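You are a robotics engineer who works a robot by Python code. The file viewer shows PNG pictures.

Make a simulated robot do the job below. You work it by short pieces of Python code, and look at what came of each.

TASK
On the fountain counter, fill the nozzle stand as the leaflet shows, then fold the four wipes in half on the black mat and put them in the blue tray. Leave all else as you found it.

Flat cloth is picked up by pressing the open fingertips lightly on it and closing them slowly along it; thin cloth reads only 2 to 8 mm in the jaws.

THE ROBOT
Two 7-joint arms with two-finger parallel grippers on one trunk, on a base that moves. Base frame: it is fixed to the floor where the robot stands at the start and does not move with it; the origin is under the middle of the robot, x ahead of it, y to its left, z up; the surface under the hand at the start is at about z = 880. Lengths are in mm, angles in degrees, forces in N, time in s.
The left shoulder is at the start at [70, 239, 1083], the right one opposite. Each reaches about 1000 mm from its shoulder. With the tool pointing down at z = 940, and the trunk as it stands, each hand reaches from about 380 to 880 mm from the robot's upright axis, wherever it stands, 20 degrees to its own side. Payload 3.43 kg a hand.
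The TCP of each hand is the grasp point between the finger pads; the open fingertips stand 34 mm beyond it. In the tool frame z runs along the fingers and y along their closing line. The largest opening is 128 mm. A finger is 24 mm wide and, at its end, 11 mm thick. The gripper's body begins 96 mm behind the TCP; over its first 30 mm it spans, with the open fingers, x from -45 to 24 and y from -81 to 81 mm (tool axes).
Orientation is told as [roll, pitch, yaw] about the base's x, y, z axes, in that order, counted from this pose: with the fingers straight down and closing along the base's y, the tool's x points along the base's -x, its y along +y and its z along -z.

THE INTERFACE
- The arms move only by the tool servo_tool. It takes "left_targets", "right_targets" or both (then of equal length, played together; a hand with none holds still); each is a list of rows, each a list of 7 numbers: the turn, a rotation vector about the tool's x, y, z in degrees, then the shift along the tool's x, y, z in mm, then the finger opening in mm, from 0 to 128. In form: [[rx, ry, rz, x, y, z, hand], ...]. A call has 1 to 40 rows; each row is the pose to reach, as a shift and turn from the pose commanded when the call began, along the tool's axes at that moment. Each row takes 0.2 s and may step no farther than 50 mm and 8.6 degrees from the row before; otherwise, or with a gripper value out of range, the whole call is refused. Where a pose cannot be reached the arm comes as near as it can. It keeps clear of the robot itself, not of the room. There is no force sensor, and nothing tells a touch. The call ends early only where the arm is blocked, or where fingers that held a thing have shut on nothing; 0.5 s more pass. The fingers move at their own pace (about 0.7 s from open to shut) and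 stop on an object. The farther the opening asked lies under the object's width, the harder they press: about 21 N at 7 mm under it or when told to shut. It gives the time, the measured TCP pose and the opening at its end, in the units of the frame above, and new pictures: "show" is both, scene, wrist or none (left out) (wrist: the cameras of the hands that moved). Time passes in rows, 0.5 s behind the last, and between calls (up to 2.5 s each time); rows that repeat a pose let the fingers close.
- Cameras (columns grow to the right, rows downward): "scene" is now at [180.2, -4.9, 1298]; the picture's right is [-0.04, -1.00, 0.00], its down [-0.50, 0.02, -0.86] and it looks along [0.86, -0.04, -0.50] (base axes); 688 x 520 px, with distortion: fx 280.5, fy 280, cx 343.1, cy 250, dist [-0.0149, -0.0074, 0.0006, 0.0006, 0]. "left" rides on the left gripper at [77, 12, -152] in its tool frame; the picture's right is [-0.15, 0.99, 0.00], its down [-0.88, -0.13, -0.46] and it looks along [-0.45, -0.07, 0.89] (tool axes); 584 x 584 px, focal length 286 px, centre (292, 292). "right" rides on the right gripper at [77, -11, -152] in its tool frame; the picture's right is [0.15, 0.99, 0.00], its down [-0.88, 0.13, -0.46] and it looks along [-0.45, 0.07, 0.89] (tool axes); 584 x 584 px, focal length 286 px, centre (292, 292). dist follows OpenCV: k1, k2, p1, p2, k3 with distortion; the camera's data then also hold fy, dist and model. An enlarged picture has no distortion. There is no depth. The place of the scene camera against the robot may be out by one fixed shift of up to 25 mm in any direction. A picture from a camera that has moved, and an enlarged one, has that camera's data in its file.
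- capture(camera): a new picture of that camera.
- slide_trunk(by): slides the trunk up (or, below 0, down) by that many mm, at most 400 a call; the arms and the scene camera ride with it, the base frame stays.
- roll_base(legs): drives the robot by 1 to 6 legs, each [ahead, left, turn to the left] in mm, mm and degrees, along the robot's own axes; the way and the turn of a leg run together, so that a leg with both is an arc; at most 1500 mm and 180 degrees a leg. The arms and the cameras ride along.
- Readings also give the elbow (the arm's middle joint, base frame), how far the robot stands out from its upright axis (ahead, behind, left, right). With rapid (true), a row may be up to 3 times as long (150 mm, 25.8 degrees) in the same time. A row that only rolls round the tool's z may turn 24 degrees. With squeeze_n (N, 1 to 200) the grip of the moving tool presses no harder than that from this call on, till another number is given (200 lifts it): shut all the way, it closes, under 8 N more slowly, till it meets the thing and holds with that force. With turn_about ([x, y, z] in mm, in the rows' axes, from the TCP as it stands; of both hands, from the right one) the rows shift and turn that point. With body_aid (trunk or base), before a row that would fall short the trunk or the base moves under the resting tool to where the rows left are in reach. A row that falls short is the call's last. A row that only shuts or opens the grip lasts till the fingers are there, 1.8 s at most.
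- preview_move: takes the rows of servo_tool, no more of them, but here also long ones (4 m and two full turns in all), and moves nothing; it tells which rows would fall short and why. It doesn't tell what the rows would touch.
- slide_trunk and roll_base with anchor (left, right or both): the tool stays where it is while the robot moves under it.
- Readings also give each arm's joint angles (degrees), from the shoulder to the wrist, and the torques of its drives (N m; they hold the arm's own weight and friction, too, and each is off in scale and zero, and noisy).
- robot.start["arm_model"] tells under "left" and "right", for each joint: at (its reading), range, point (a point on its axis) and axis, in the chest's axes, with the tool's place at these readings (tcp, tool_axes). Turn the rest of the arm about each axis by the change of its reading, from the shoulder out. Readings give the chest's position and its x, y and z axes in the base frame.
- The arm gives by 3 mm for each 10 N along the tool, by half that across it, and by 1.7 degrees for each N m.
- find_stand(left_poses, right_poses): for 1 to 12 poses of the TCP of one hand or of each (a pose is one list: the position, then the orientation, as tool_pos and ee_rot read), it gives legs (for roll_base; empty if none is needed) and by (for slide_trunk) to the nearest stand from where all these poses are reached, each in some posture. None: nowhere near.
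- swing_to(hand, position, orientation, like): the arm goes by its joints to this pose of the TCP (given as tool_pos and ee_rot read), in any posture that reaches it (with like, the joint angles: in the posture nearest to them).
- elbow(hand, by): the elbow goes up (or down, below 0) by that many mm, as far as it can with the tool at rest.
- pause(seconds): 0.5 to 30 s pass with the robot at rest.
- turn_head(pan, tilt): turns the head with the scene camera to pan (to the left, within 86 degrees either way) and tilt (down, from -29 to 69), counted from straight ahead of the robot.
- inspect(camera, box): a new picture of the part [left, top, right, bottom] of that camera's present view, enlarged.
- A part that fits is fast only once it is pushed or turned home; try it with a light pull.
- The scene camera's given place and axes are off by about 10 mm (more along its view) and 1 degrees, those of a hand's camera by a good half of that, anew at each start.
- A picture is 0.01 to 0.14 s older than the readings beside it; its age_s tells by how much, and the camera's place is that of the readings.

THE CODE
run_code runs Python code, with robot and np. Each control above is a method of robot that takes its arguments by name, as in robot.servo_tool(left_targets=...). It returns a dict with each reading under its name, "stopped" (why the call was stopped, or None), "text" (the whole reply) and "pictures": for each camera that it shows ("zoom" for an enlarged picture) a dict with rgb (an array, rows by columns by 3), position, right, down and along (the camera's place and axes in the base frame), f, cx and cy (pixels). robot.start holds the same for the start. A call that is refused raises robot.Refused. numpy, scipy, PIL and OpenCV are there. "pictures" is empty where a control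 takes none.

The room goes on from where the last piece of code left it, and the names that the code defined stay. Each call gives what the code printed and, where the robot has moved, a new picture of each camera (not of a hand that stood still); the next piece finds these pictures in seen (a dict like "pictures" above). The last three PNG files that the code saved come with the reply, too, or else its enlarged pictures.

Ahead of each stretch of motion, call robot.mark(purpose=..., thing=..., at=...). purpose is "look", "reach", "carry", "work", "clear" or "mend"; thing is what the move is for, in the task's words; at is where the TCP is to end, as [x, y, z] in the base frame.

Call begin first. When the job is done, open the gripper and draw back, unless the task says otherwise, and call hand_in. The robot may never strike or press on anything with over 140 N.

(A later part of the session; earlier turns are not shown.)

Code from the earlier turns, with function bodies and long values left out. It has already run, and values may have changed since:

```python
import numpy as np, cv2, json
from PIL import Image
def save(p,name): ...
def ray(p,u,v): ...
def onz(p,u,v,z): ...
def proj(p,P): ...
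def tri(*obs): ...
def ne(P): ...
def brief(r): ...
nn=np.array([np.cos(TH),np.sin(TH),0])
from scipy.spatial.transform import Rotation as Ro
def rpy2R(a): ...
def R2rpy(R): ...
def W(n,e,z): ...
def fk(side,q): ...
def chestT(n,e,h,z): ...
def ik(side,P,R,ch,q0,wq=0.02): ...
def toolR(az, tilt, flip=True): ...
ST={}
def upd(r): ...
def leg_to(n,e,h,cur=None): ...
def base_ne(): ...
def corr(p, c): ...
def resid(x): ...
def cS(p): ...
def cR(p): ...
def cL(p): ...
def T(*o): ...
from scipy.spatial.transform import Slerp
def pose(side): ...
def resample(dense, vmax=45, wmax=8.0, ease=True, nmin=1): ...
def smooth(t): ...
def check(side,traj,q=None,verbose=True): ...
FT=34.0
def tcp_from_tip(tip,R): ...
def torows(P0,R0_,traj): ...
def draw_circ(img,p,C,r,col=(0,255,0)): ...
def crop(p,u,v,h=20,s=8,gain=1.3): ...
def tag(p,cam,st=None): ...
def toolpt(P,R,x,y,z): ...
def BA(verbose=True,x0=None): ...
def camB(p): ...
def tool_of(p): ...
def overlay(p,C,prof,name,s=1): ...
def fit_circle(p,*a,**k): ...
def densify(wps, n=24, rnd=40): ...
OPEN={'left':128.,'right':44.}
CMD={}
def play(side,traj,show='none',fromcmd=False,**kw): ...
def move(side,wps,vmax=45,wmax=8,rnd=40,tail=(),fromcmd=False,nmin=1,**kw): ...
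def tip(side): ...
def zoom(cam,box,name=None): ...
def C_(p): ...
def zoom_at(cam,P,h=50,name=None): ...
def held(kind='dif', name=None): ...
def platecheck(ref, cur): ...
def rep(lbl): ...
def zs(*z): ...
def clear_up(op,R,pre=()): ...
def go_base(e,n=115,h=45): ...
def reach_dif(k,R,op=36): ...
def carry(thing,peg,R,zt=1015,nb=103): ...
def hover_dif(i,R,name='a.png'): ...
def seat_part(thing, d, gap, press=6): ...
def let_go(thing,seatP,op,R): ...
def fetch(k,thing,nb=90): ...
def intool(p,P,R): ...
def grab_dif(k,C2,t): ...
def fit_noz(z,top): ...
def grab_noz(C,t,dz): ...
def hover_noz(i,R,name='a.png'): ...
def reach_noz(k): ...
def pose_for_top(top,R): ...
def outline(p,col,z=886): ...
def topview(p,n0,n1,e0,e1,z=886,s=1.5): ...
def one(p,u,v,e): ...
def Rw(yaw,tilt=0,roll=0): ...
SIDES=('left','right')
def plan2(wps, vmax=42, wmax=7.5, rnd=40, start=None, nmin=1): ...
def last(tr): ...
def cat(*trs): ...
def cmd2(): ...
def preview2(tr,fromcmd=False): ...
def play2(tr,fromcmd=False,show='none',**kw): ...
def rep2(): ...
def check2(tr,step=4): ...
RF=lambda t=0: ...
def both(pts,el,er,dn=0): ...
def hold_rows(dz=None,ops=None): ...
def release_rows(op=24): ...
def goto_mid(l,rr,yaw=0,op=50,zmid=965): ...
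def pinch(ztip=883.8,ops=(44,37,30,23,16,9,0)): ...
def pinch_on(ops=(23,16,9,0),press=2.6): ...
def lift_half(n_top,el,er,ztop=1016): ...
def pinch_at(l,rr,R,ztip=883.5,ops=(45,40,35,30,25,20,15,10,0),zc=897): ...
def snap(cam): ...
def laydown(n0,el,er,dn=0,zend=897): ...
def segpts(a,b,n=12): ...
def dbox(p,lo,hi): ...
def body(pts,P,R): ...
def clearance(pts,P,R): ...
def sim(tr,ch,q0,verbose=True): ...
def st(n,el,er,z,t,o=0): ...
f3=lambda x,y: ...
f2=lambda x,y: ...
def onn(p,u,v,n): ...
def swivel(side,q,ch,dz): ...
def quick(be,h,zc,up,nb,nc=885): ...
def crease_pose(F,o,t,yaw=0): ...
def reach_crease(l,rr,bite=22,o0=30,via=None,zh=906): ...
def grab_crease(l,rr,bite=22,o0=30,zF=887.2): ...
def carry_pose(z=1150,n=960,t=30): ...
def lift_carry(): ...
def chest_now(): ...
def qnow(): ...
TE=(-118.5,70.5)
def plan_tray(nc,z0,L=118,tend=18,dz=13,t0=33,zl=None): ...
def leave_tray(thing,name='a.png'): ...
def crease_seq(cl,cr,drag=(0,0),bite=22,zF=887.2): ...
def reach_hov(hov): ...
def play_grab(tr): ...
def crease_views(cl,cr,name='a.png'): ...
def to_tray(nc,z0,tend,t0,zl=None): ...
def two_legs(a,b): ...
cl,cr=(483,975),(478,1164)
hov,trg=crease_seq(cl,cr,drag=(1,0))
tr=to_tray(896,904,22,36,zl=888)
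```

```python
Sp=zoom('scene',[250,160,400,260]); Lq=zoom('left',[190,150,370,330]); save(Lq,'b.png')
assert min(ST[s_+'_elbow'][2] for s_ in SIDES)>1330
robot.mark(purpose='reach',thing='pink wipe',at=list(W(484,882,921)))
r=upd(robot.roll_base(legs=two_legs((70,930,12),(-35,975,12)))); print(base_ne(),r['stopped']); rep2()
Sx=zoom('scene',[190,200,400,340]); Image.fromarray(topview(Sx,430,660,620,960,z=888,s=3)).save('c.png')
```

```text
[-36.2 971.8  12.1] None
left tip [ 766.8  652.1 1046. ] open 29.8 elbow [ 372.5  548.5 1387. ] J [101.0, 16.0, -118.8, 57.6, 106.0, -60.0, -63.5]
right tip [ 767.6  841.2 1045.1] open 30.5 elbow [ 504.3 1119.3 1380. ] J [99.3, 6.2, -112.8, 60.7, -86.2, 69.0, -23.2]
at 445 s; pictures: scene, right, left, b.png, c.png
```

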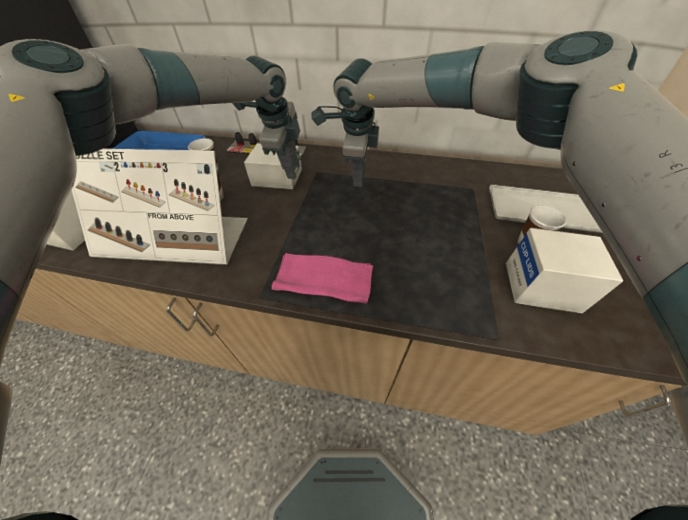

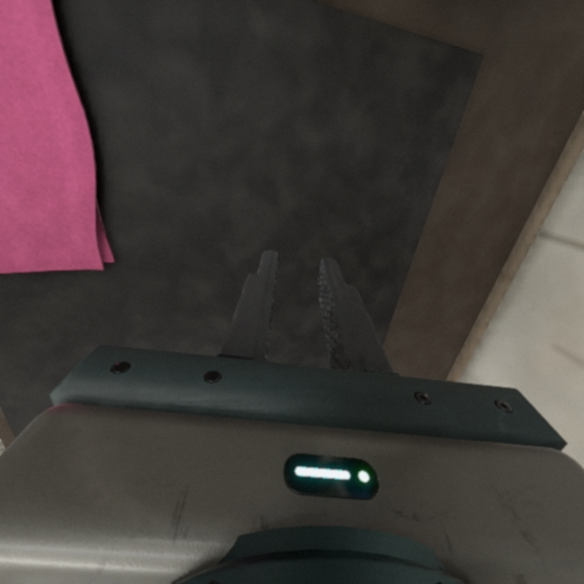

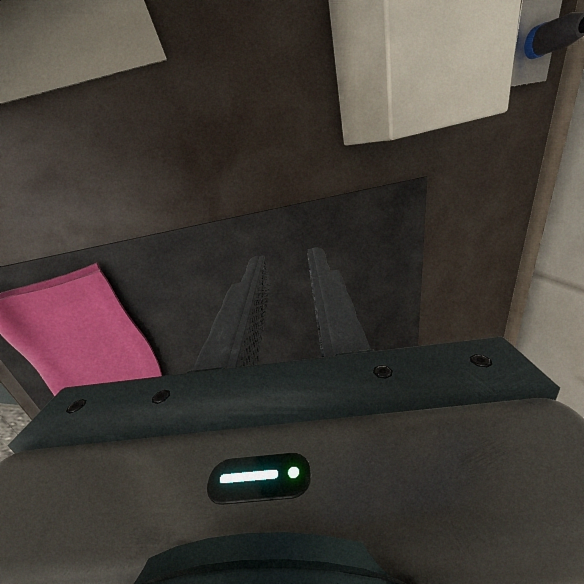

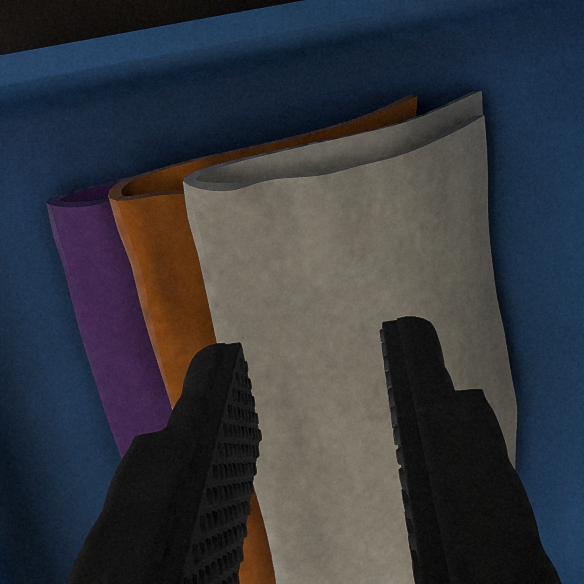

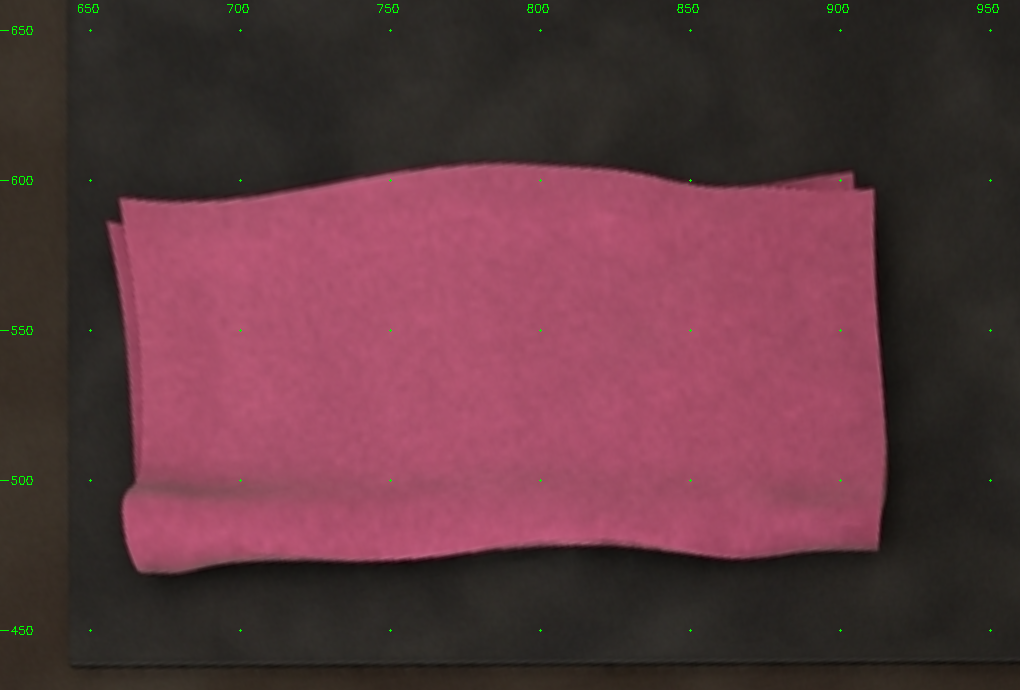

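```python
print('pile',T((C_(Sp),188,246),(C_(Lq),184,182)),T((C_(Sp),178,272),(C_(Lq),108,198)),T((C_(Sp),240,166),(C_(Lq),484,116)))
cl,cr=(471,694.5),(475,883.5)
hov,trg=crease_seq(cl,cr,drag=(2,0),bite=23)
r=reach_hov(hov); crease_views(cl,cr)
```

```text
pile (array([ 881.8, -146.6,  913.7]), array([0.5, 0.5])) (array([ 856.4, -145.8,  911.7]), array([0.1, 0.1])) (array([ 998. , -146.4,  896.8]), array([1.4, 1.4]))
10 every row is in reach
  left err 0.0 minJ4 62 end el [ 319.  454. 1379.] [ 102.   30. -132.  115.   72.  -51.  -10.] {}
  right err 0.0 minJ4 64 end el [ 517. 1167. 1341.] [  95.   13. -121.  112. -107.   65.   26.] {}
left tip [479.4 695.2 907.3] open 32.8 elbow [ 306.1  438.5 1355. ] J [97.9, 33.1, -125.9, 115.7, 70.7, -56.2, -12.1]
right tip [483.2 884.5 906. ] open 30.5 elbow [ 513.  1168.7 1345. ] J [95.3, 12.6, -121.2, 112.5, -107.6, 64.1, 26.1]
at 449 s; pictures: scene, right, left, a.png
```

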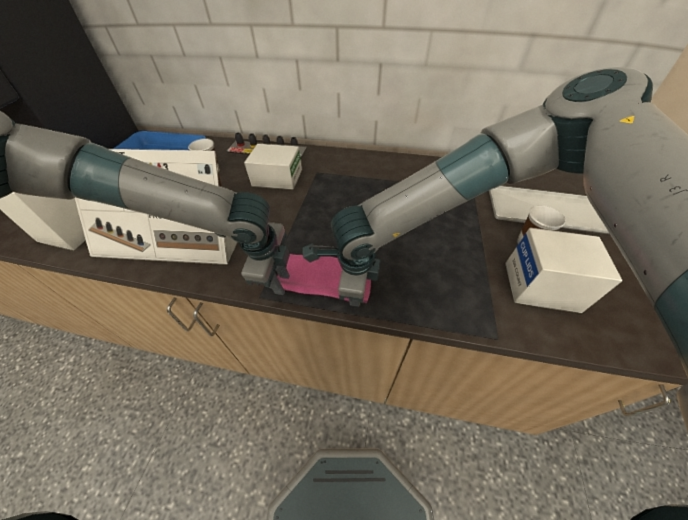

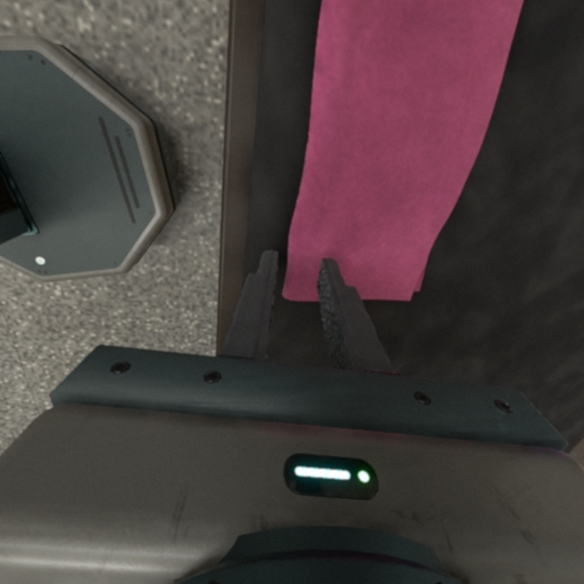

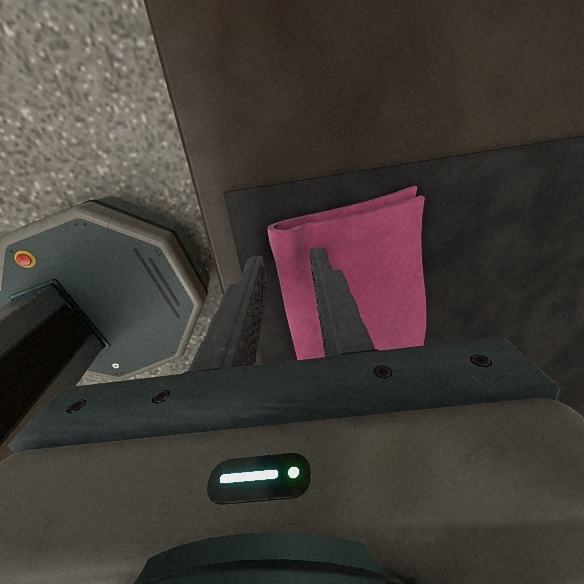

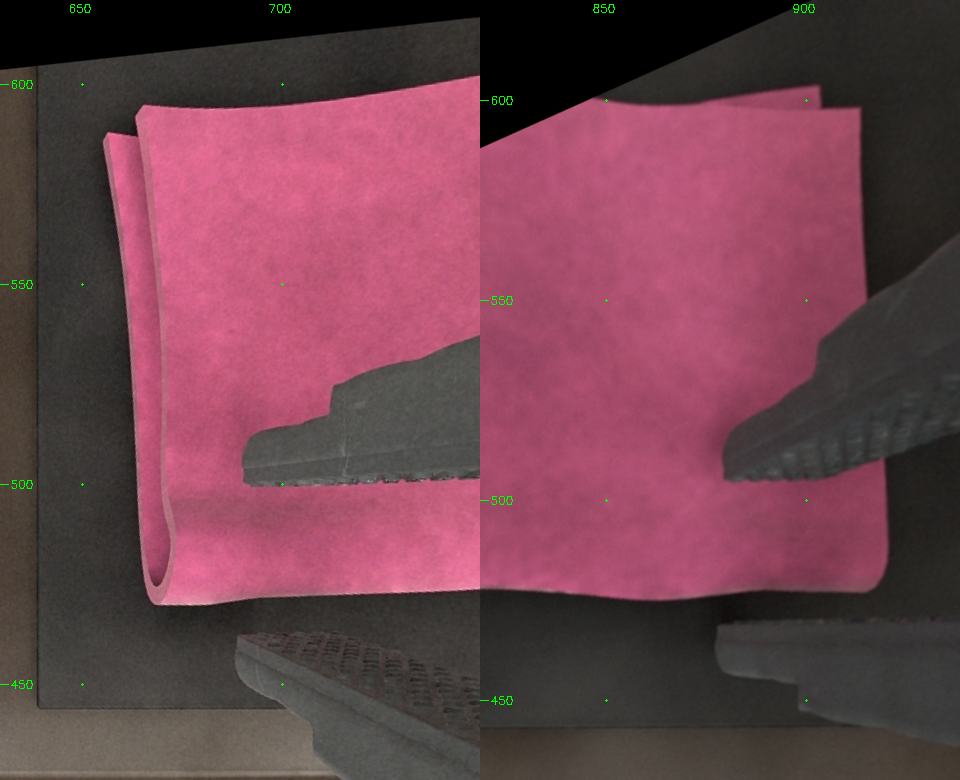

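```python
cl,cr=(471,694.5),(476,883.5)
hov,trg=crease_seq(cl,cr,drag=(2,-2),bite=23)
r=play_grab(trg); crease_views(cl,cr,'b.png')
assert all(3.5<ST[s_+'_opening']<13 for s_ in SIDES)
cp=carry_pose(); w={}
for s_ in SIDES:
    P,R=CMD[s_]; t=P+R[:,2]*FT
    w[s_]=[(t+W(28,0,45),R,0),(t+W(85,0,140)+.15*(cp[s_][0]-t)*[1,1,0],Slerp([0,1],Ro.from_matrix([R,cp[s_][1]]))(.4).as_matrix(),0),(*cp[s_],0)]
trl=plan2(w,vmax=30,wmax=5,start=cmd2()); sim(trl,chest_now(),qnow())
q=np.array(ST['left_joint angles']); mn=1e9
for P,R,o in trl['left']:
    q,err,pts=ik('left',P,R,chest_now(),q); mn=min(mn,min(clearance(pts,P,R).values()))
print(mn); assert mn>35
robot.mark(purpose='carry',thing='pink wipe',at=list(W(866,70,958)))
r=lift_carry(); zoom('scene',[230,60,410,240],'a.png');
```

```text
left tip [487.2 695.5 888.2] open 10.0 elbow [ 294.8  425.2 1314. ] J [91.2, 35.6, -122.6, 118.5, 54.1, -59.1, -4.1]
right tip [494.9 883.2 888.9] open 7.0 elbow [ 512.1 1152.5 1329. ] J [93.1, 10.3, -123.8, 113.6, -118.8, 67.5, 33.8]
  left err 0.0 minJ4 56 end el [ 362.  532. 1399.] [ 102.   19. -106.   56.   93.  -59.  -62.] {}
  right err 0.0 minJ4 57 end el [ 492. 1102. 1424.] [ 105.    4. -113.   57.  -93.   67.  -22.] {}
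119.41353016141053
16 every row is in reach
left tip [ 818.4  637.4 1150.3] open 9.5 elbow [ 358.   525.7 1404. ] J [102.7, 19.8, -106.7, 59.2, 91.9, -58.8, -60.3]
right tip [ 818.2  824.2 1151. ] open 6.2 elbow [ 491.7 1106.6 1431. ] J [106.4, 4.1, -113.2, 59.5, -93.3, 67.7, -20.4]
at 457 s; pictures: scene, right, left, b.png, a.png
```

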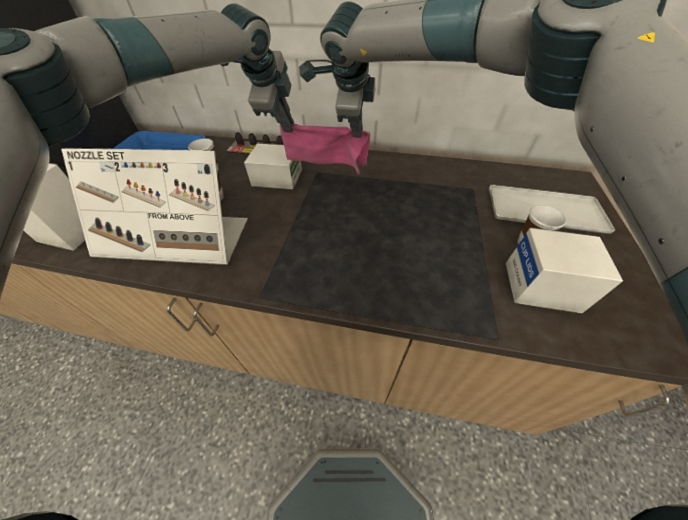

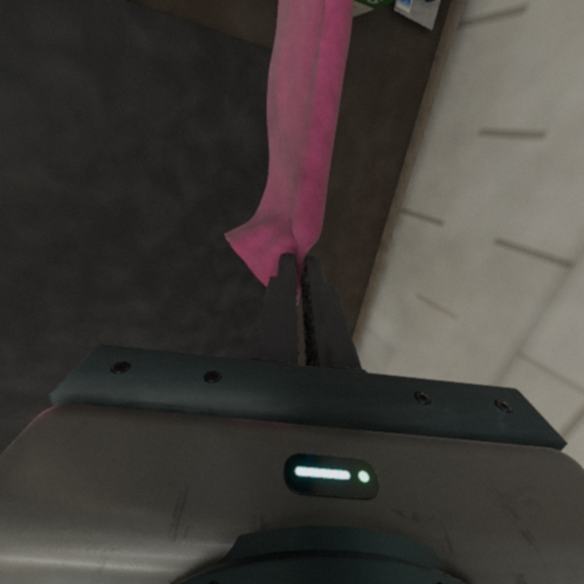

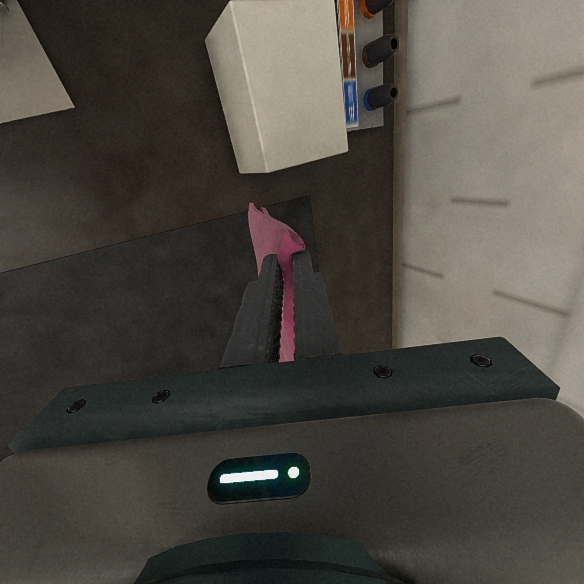

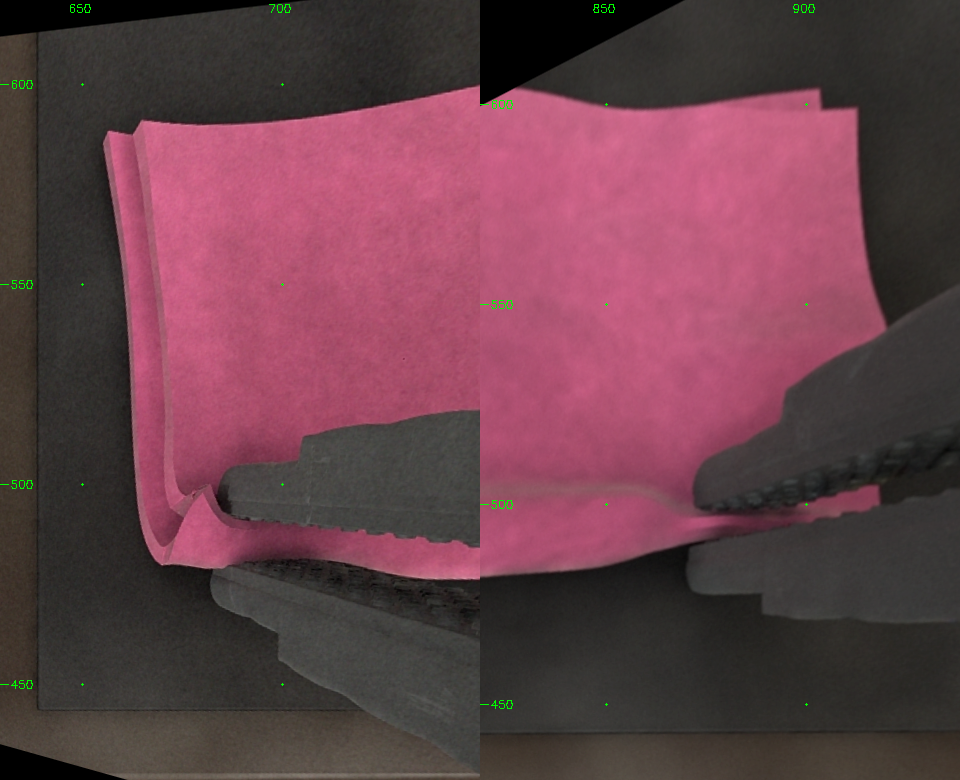

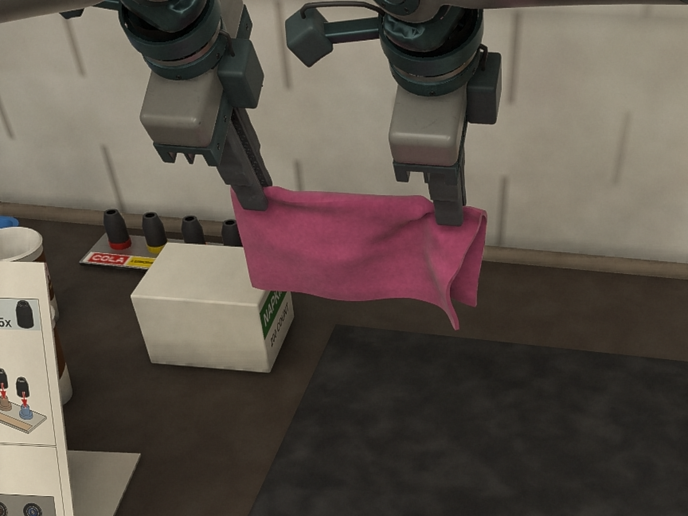

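```python
Zr=zoom('right',[190,150,360,320],'a.png'); Zs=zoom('scene',[325,105,395,185],'b.png'); Zl=zoom('left',[220,180,330,290],'c.png')
```

```text
at 457 s; pictures: a.png, b.png, c.png
```

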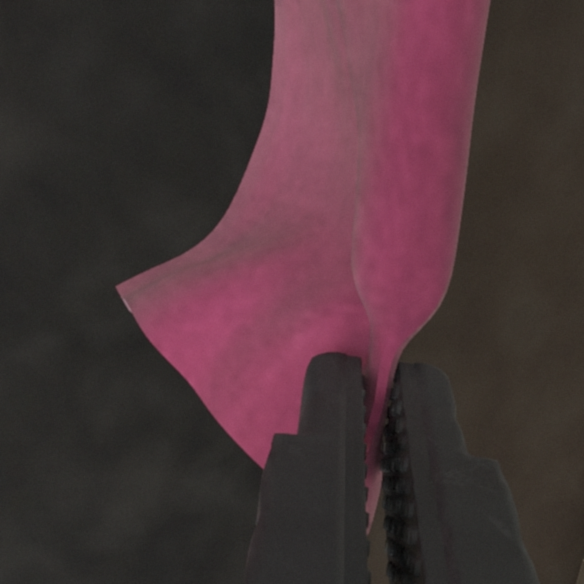

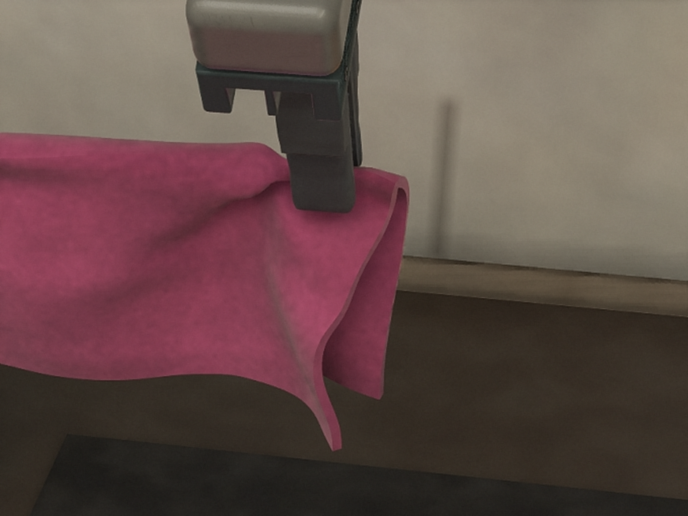

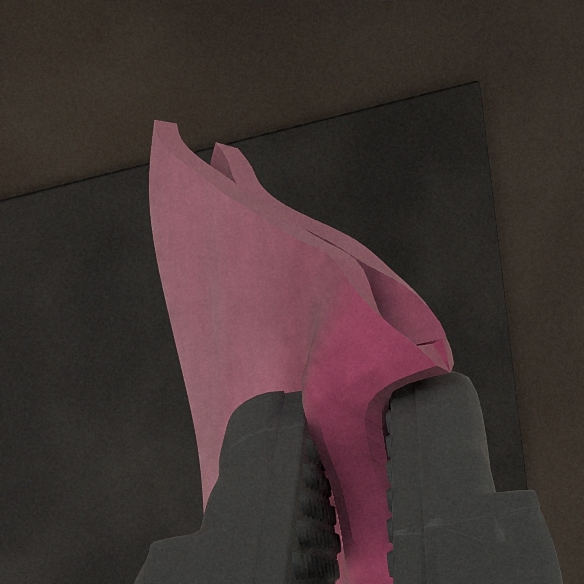

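```python
tr=to_tray(878,914,22,34,zl=898)
def Rtw(t,yaw=0,roll=0):
    # roll>0 swings the fingertips to the right
    return Ro.from_euler('z',yaw,degrees=True).as_matrix()@Ro.from_rotvec(nn*np.radians(-roll)).as_matrix()@RF(t)
print(ne(Rtw(0,0,10)[:,2]))
TE2=(-119.5,72.5); RLp=lambda t:Rtw(t,0,-5); RRp=lambda t:Rtw(t,10,4)
trA=plan2({'left':[(W(1008,TE2[0],1052),RLp(34),0)],'right':[(W(1008,TE2[1],1052),RRp(34),0)]},vmax=26,wmax=4)
pv=preview2(trA); print(pv); sim(trA,chest_now(),qnow())
```

```text
elbows [1404.0, 1431.0]
[ 95.6 219.5  12.3] None
left tip [ 944.1 -122.7 1149.5] open 9.5 elbow [ 481.9 -209.2 1449. ] J [110.2, 16.4, -125.3, 59.3, 108.4, -49.1, -62.4]
right tip [ 944.9   64.3 1150.7] open 6.2 elbow [ 621.   349.3 1431. ] J [106.4, 4.1, -113.2, 59.6, -93.3, 67.8, -20.3]
every row is in reach
  left err 0.0 minJ4 38 end el [ 502. -217. 1349.] [  97.   16. -133.   65.  102.  -38.  -54.] {'cocoa': 62, 'cocoa2': 62, 'rimF': 55}
  right err 0.0 minJ4 44 end el [ 638.  347. 1315.] [  91.    4. -119.   65. -100.   59.   -9.] {'rimF': 55}
[ 0.   0.2 -1. ]
every row is in reach
  left err 0.0 minJ4 37 end el [ 529. -144. 1347.] [  96.    6. -126.   37.  106.  -43.  -70.] {'cocoa': 63, 'cocoa2': 63}
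  right err 0.0 minJ4 46 end el [ 632.  326. 1347.] [  95.    2. -116.   46.  -98.   55.  -36.] {}
at 464 s; pictures: scene, right, left
```

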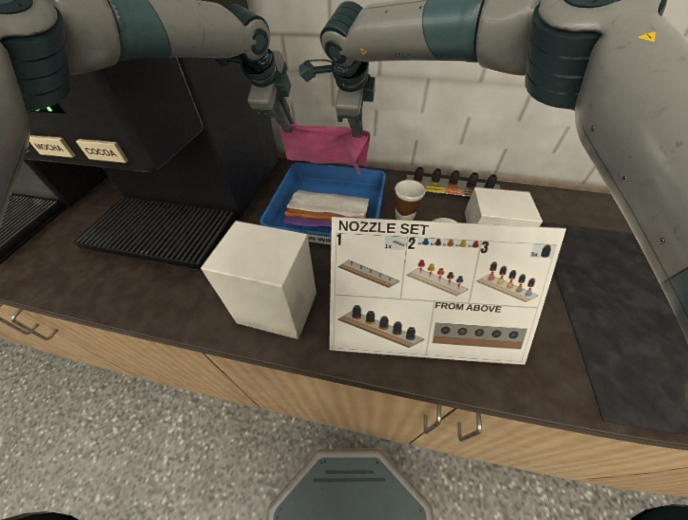

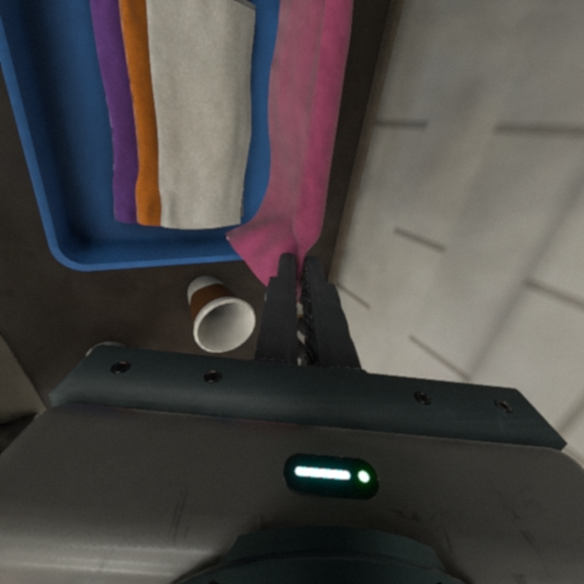

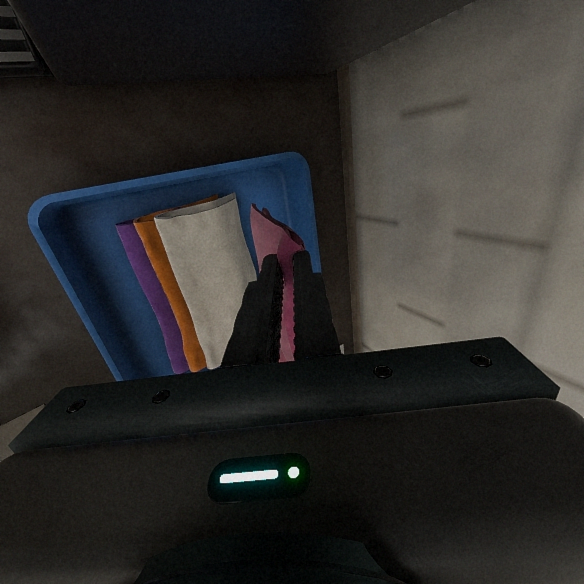

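```python
PLt,RLt,_=trA['left'][-1]; PRt,RRt,_=trA['right'][-1]
cam=PRt+RRt@np.array([80,-11,-158]); ax=segpts(PLt+RLt@[0,0,-100],PLt+RLt@[0,0,-240],15)
gap=np.linalg.norm(ax-cam,axis=1).min()-26-45; print('gap',gap); assert gap>20
r=play2(trA); rep2()
zoom('right',[170,130,400,360],'a.png'); zoom('scene',[270,130,390,230],'b.png');
```

```text
gap 40.68002342920728
left tip [1007.5 -118.8 1052.2] open 9.5 elbow [ 523.2 -153.1 1349. ] J [95.9, 8.1, -121.3, 40.4, 99.6, -44.3, -67.2]
right tip [1007.7   72.5 1051.7] open 6.2 elbow [ 629.6  333.2 1352. ] J [95.8, 2.2, -115.8, 47.6, -99.1, 55.8, -34.5]
at 467 s; pictures: scene, right, left, a.png, b.png
```

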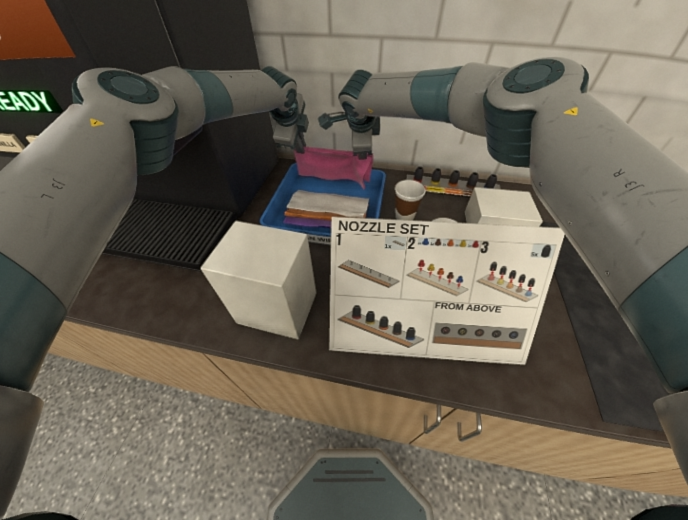

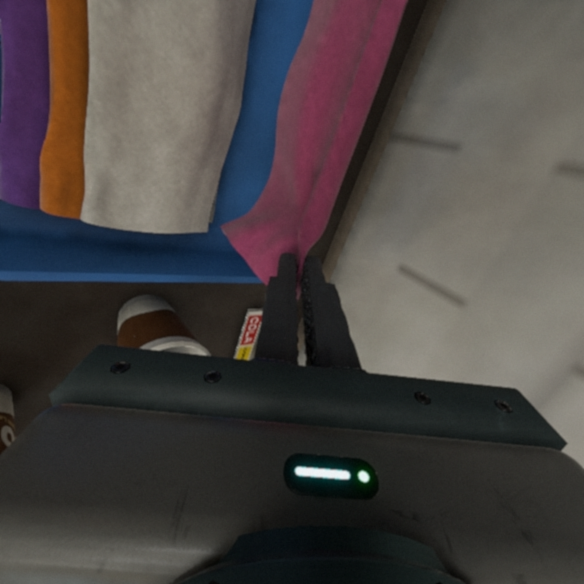

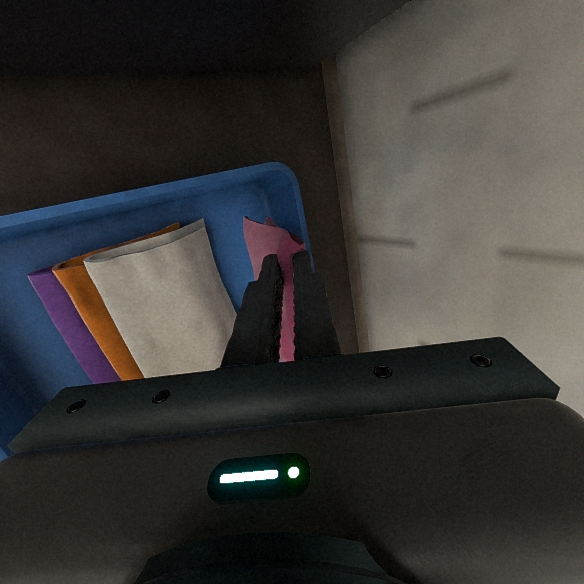

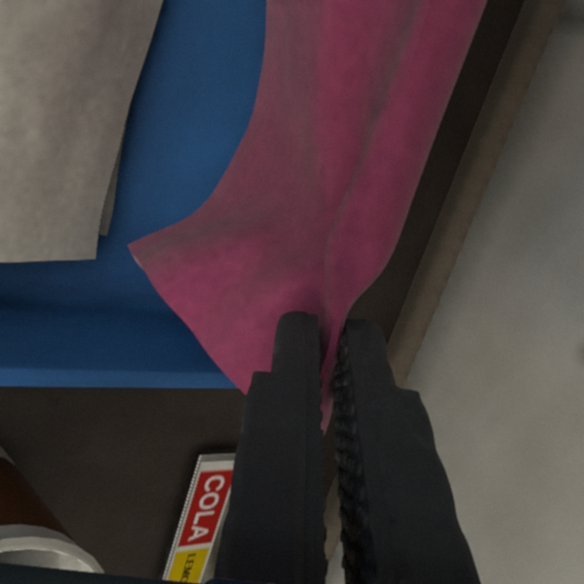

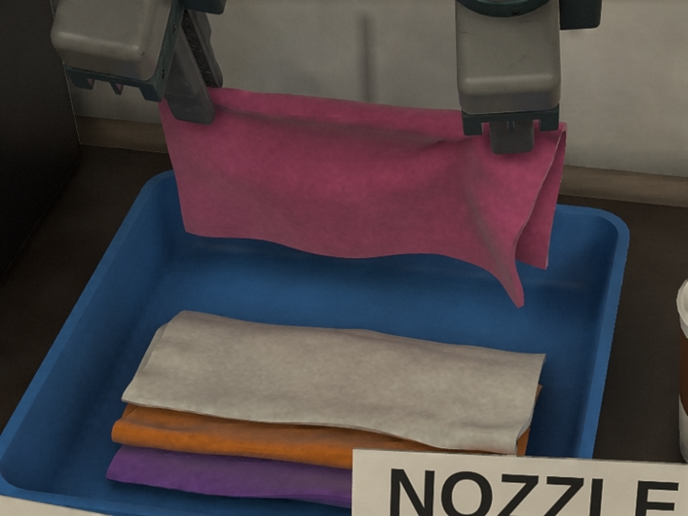

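```python
rep2()
for c in ['scene','left','right']:
    p=robot.capture(camera=c)['pictures'][c]
    from PIL import Image
    Image.fromarray(p['rgb']).save(c+'_now.png')
```

```text
left tip [1007.5 -118.8 1052.2] open 9.5 elbow [ 523.2 -153.1 1349. ] J [95.9, 8.1, -121.3, 40.4, 99.6, -44.3, -67.2]
right tip [1007.7   72.5 1051.7] open 6.2 elbow [ 629.6  333.2 1352. ] J [95.8, 2.2, -115.8, 47.6, -99.1, 55.8, -34.5]
at 467 s; pictures: scene_now.png, left_now.png, right_now.png
```

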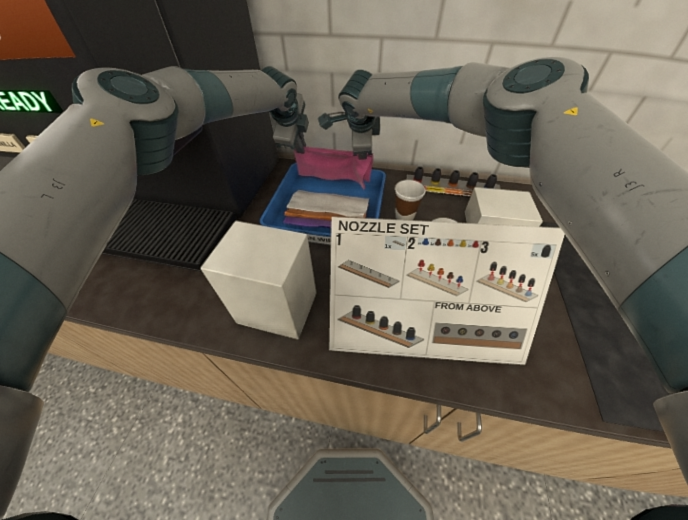

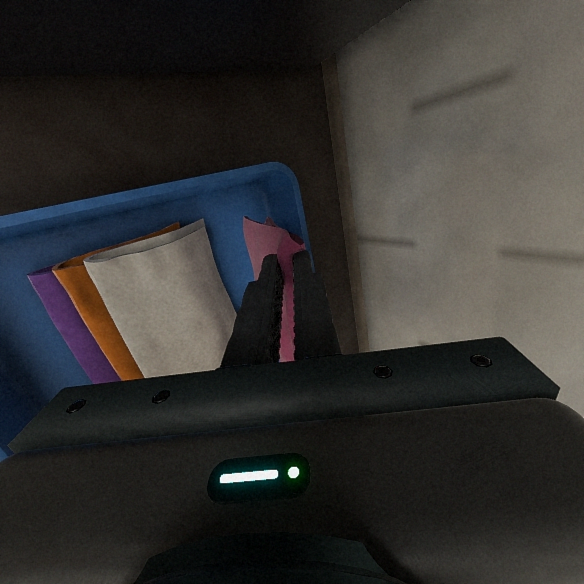

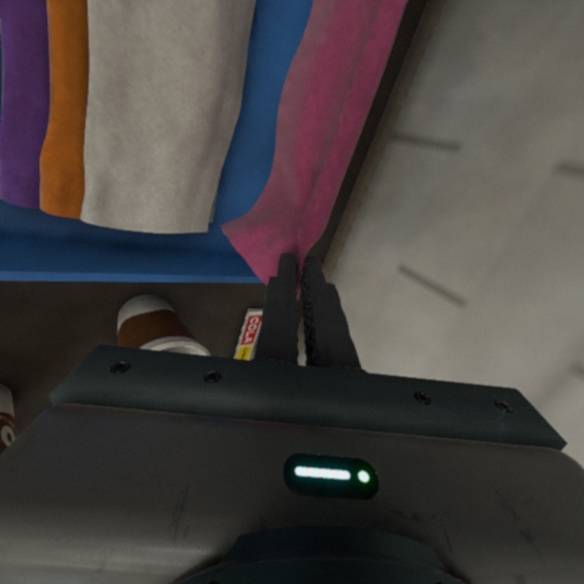

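```python
pS=zoom('scene',[255,120,400,235],'a.png')
pR=zoom('right',[170,0,460,290],'b.png')
pL=zoom('left',[170,150,370,350],'c.png')
for p in (pS,pR,pL): print(ne(np.array(p['position'])), p['rgb'].shape)
print(TE)
```

```text
[ 255.2  182.9 1500. ] (516, 688, 3)
[ 879.9    6.5 1194.1] (584, 584, 3)
[ 912.8 -182.5 1219.1] (584, 584, 3)
(-118.5, 70.5)
at 467 s; pictures: a.png, b.png, c.png
```

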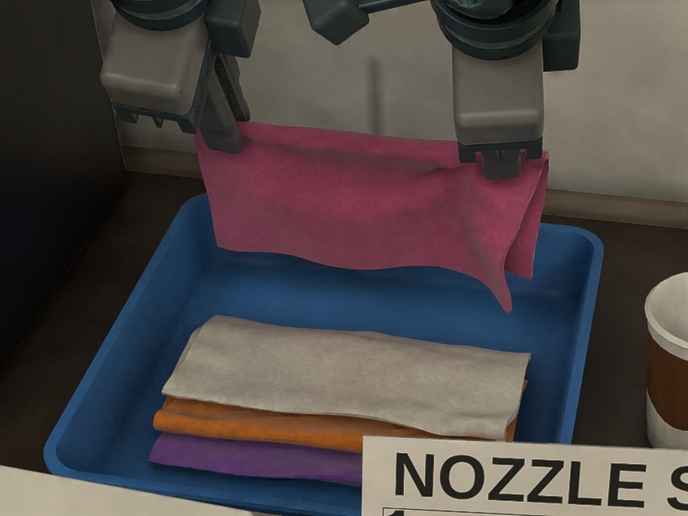

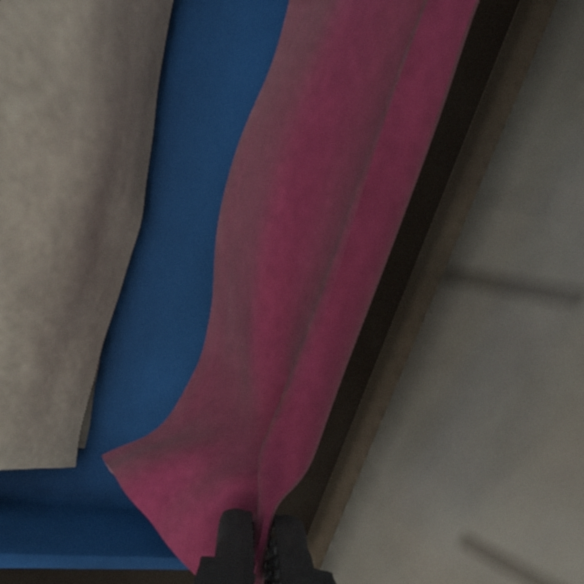

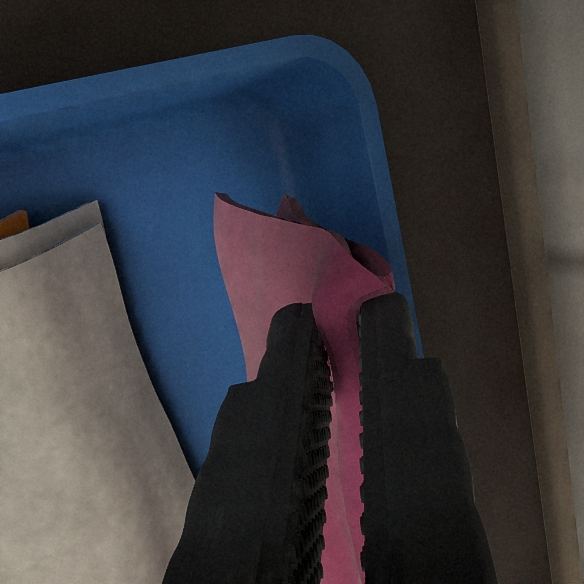

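```python
print('curled corner',T((C_(pS),509,312),(C_(pR),104,458)))
print('left near corner',T((C_(pS),217,246),(C_(pL),217,193)))
print('white far right',T((C_(pS),531,353),(C_(pR),76,466)))
print('white far left',T((C_(pS),215,315),(C_(pL),98,201)))
```

```text
curled corner (array([995.6,  84.4, 934.7]), array([0.3, 0.3]))
left near corner (array([1031.1, -150.8,  937.8]), array([1., 1.]))
white far right (array([997.8, 102.6, 897.7]), array([0.4, 0.4]))
white far left (array([1003.2, -152.5,  891. ]), array([1.7, 1.7]))
at 467 s; pictures: none, as the robot has not moved
```

```python
def bothp(pts): return {'left':[(W(n,TE2[0]+de,z),RLp(t),0) for n,de,z,t in pts],'right':[(W(n,TE2[1]+de,z),RRp(t),0) for n,de,z,t in pts]}
tr1=plan2(bothp([(1000,24,1026,34),(992,22,1015,34),(962,0,1004,31)]),vmax=14,wmax=5,rnd=10,start=cmd2())
print(len(tr1['left']),OPEN)
preview2(tr1,True); q=sim(tr1,chest_now(),qnow())
robot.mark(purpose='carry',thing='pink wipe',at=list(W(885,70,960)))
r=play2(tr1,fromcmd=True); rep2()
pS=zoom('scene',[255,140,400,255],'a.png')
pR=zoom('right',[130,0,450,320],'b.png')
pL=zoom('left',[170,130,420,380],'c.png')
```

```text
8 {'left': np.float64(0.0), 'right': np.float64(0.0)}
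  left err 0.0 minJ4 38 end el [ 516. -184. 1349.] [  96.   12. -126.   53.   95.  -42.  -57.] {}
  right err 0.0 minJ4 47 end el [ 637.  344. 1339.] [  94.    4. -118.   56. -102.   56.  -26.] {'cup2': 57}
left tip [ 961.2 -118.1 1003.9] open 9.5 elbow [ 510.3 -190.2 1351. ] J [96.4, 13.2, -123.8, 54.8, 91.7, -42.4, -55.3]
right tip [ 961.3   73.5 1004. ] open 6.2 elbow [ 634.6  349.7 1345. ] J [95.1, 4.4, -117.9, 58.2, -102.5, 56.3, -24.8]
at 469 s; pictures: scene, right, left, a.png, b.png, c.png
```

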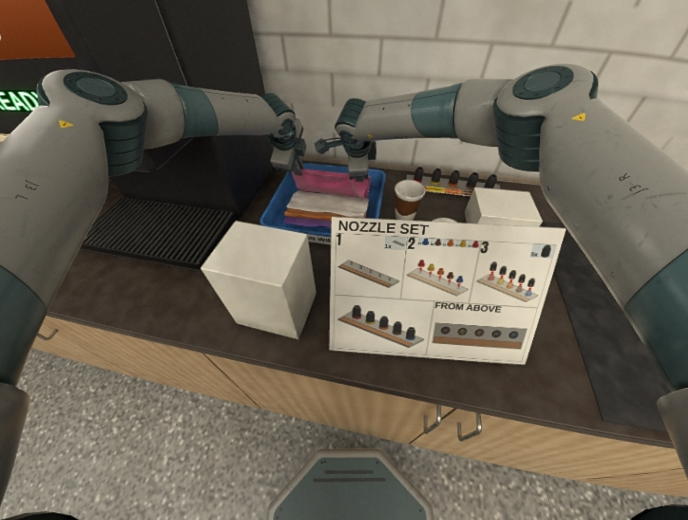

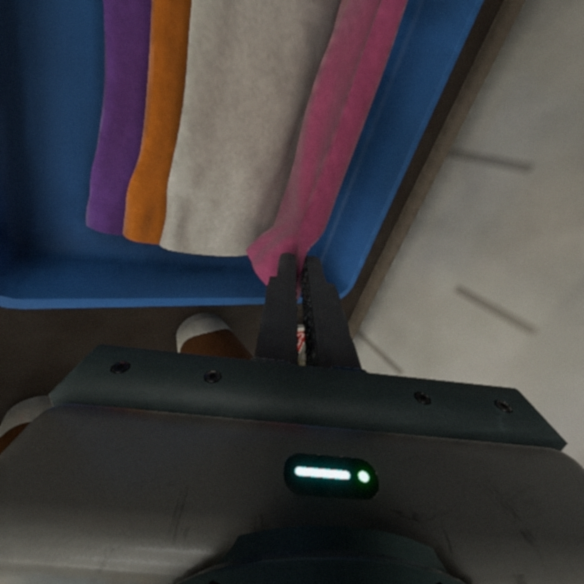

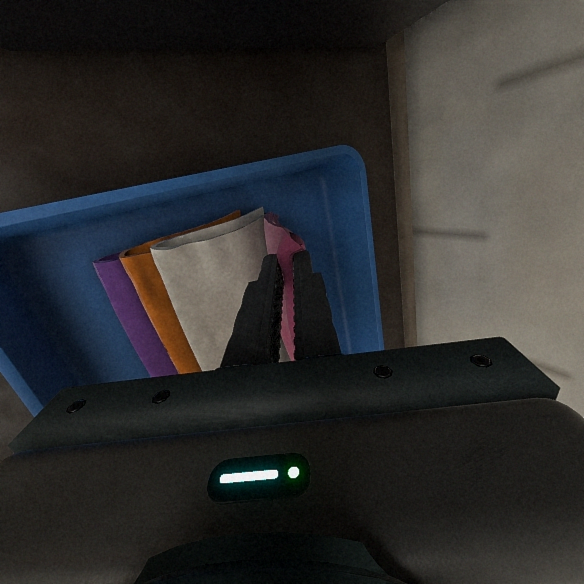

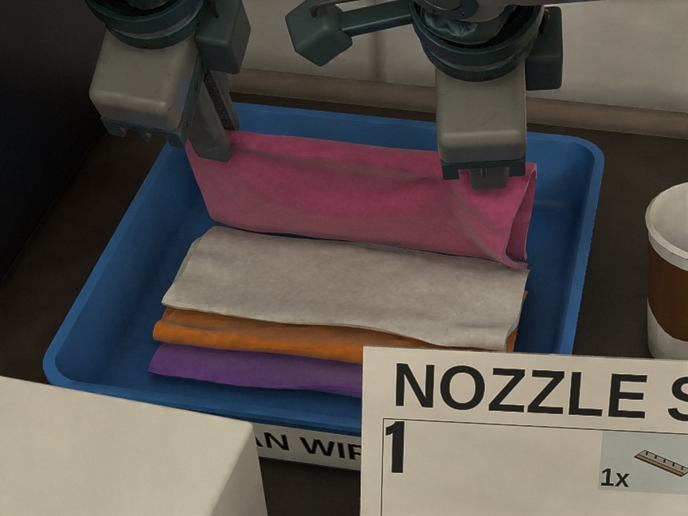

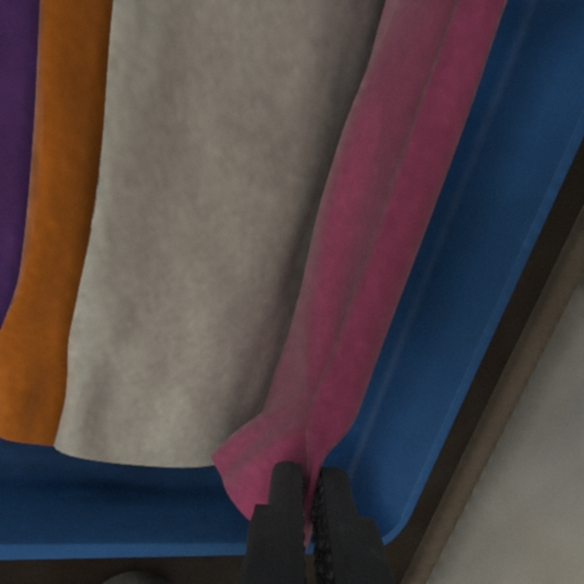

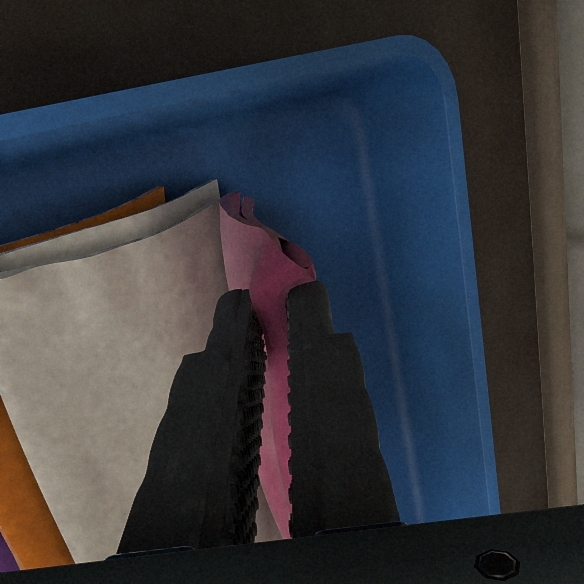

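```python
tr2=plan2(bothp([(925,0,978,28),(897,0,950,25),(884,0,928,22)]),vmax=22,wmax=5,rnd=14,start=cmd2())
preview2(tr2,True); q=sim(tr2,chest_now(),qnow())
r=play2(tr2,fromcmd=True); rep2()
pS=zoom('scene',[255,150,400,260],'a.png')
pR=zoom('right',[170,0,490,320],'b.png')
pL=zoom('left',[170,110,450,390],'c.png')
```

```text
left err 0.0 minJ4 54 end el [ 505. -212. 1333.] [  94.   16. -127.   64.   91.  -45.  -50.] {'rimF': 61}
  right err 0.0 minJ4 58 end el [ 638.  348. 1312.] [  91.    4. -119.   64. -100.   59.  -21.] {'rimF': 61}
left tip [ 882.5 -118.9  928.3] open 9.5 elbow [ 496.8 -222.1 1328. ] J [93.3, 17.7, -123.2, 65.6, 86.8, -46.9, -48.6]
right tip [882.4  72.9 928.7] open 6.2 elbow [ 636.2  354.4 1317. ] J [91.4, 5.1, -118.4, 65.7, -100.9, 58.9, -19.6]
at 471 s; pictures: scene, right, left, a.png, b.png, c.png
```

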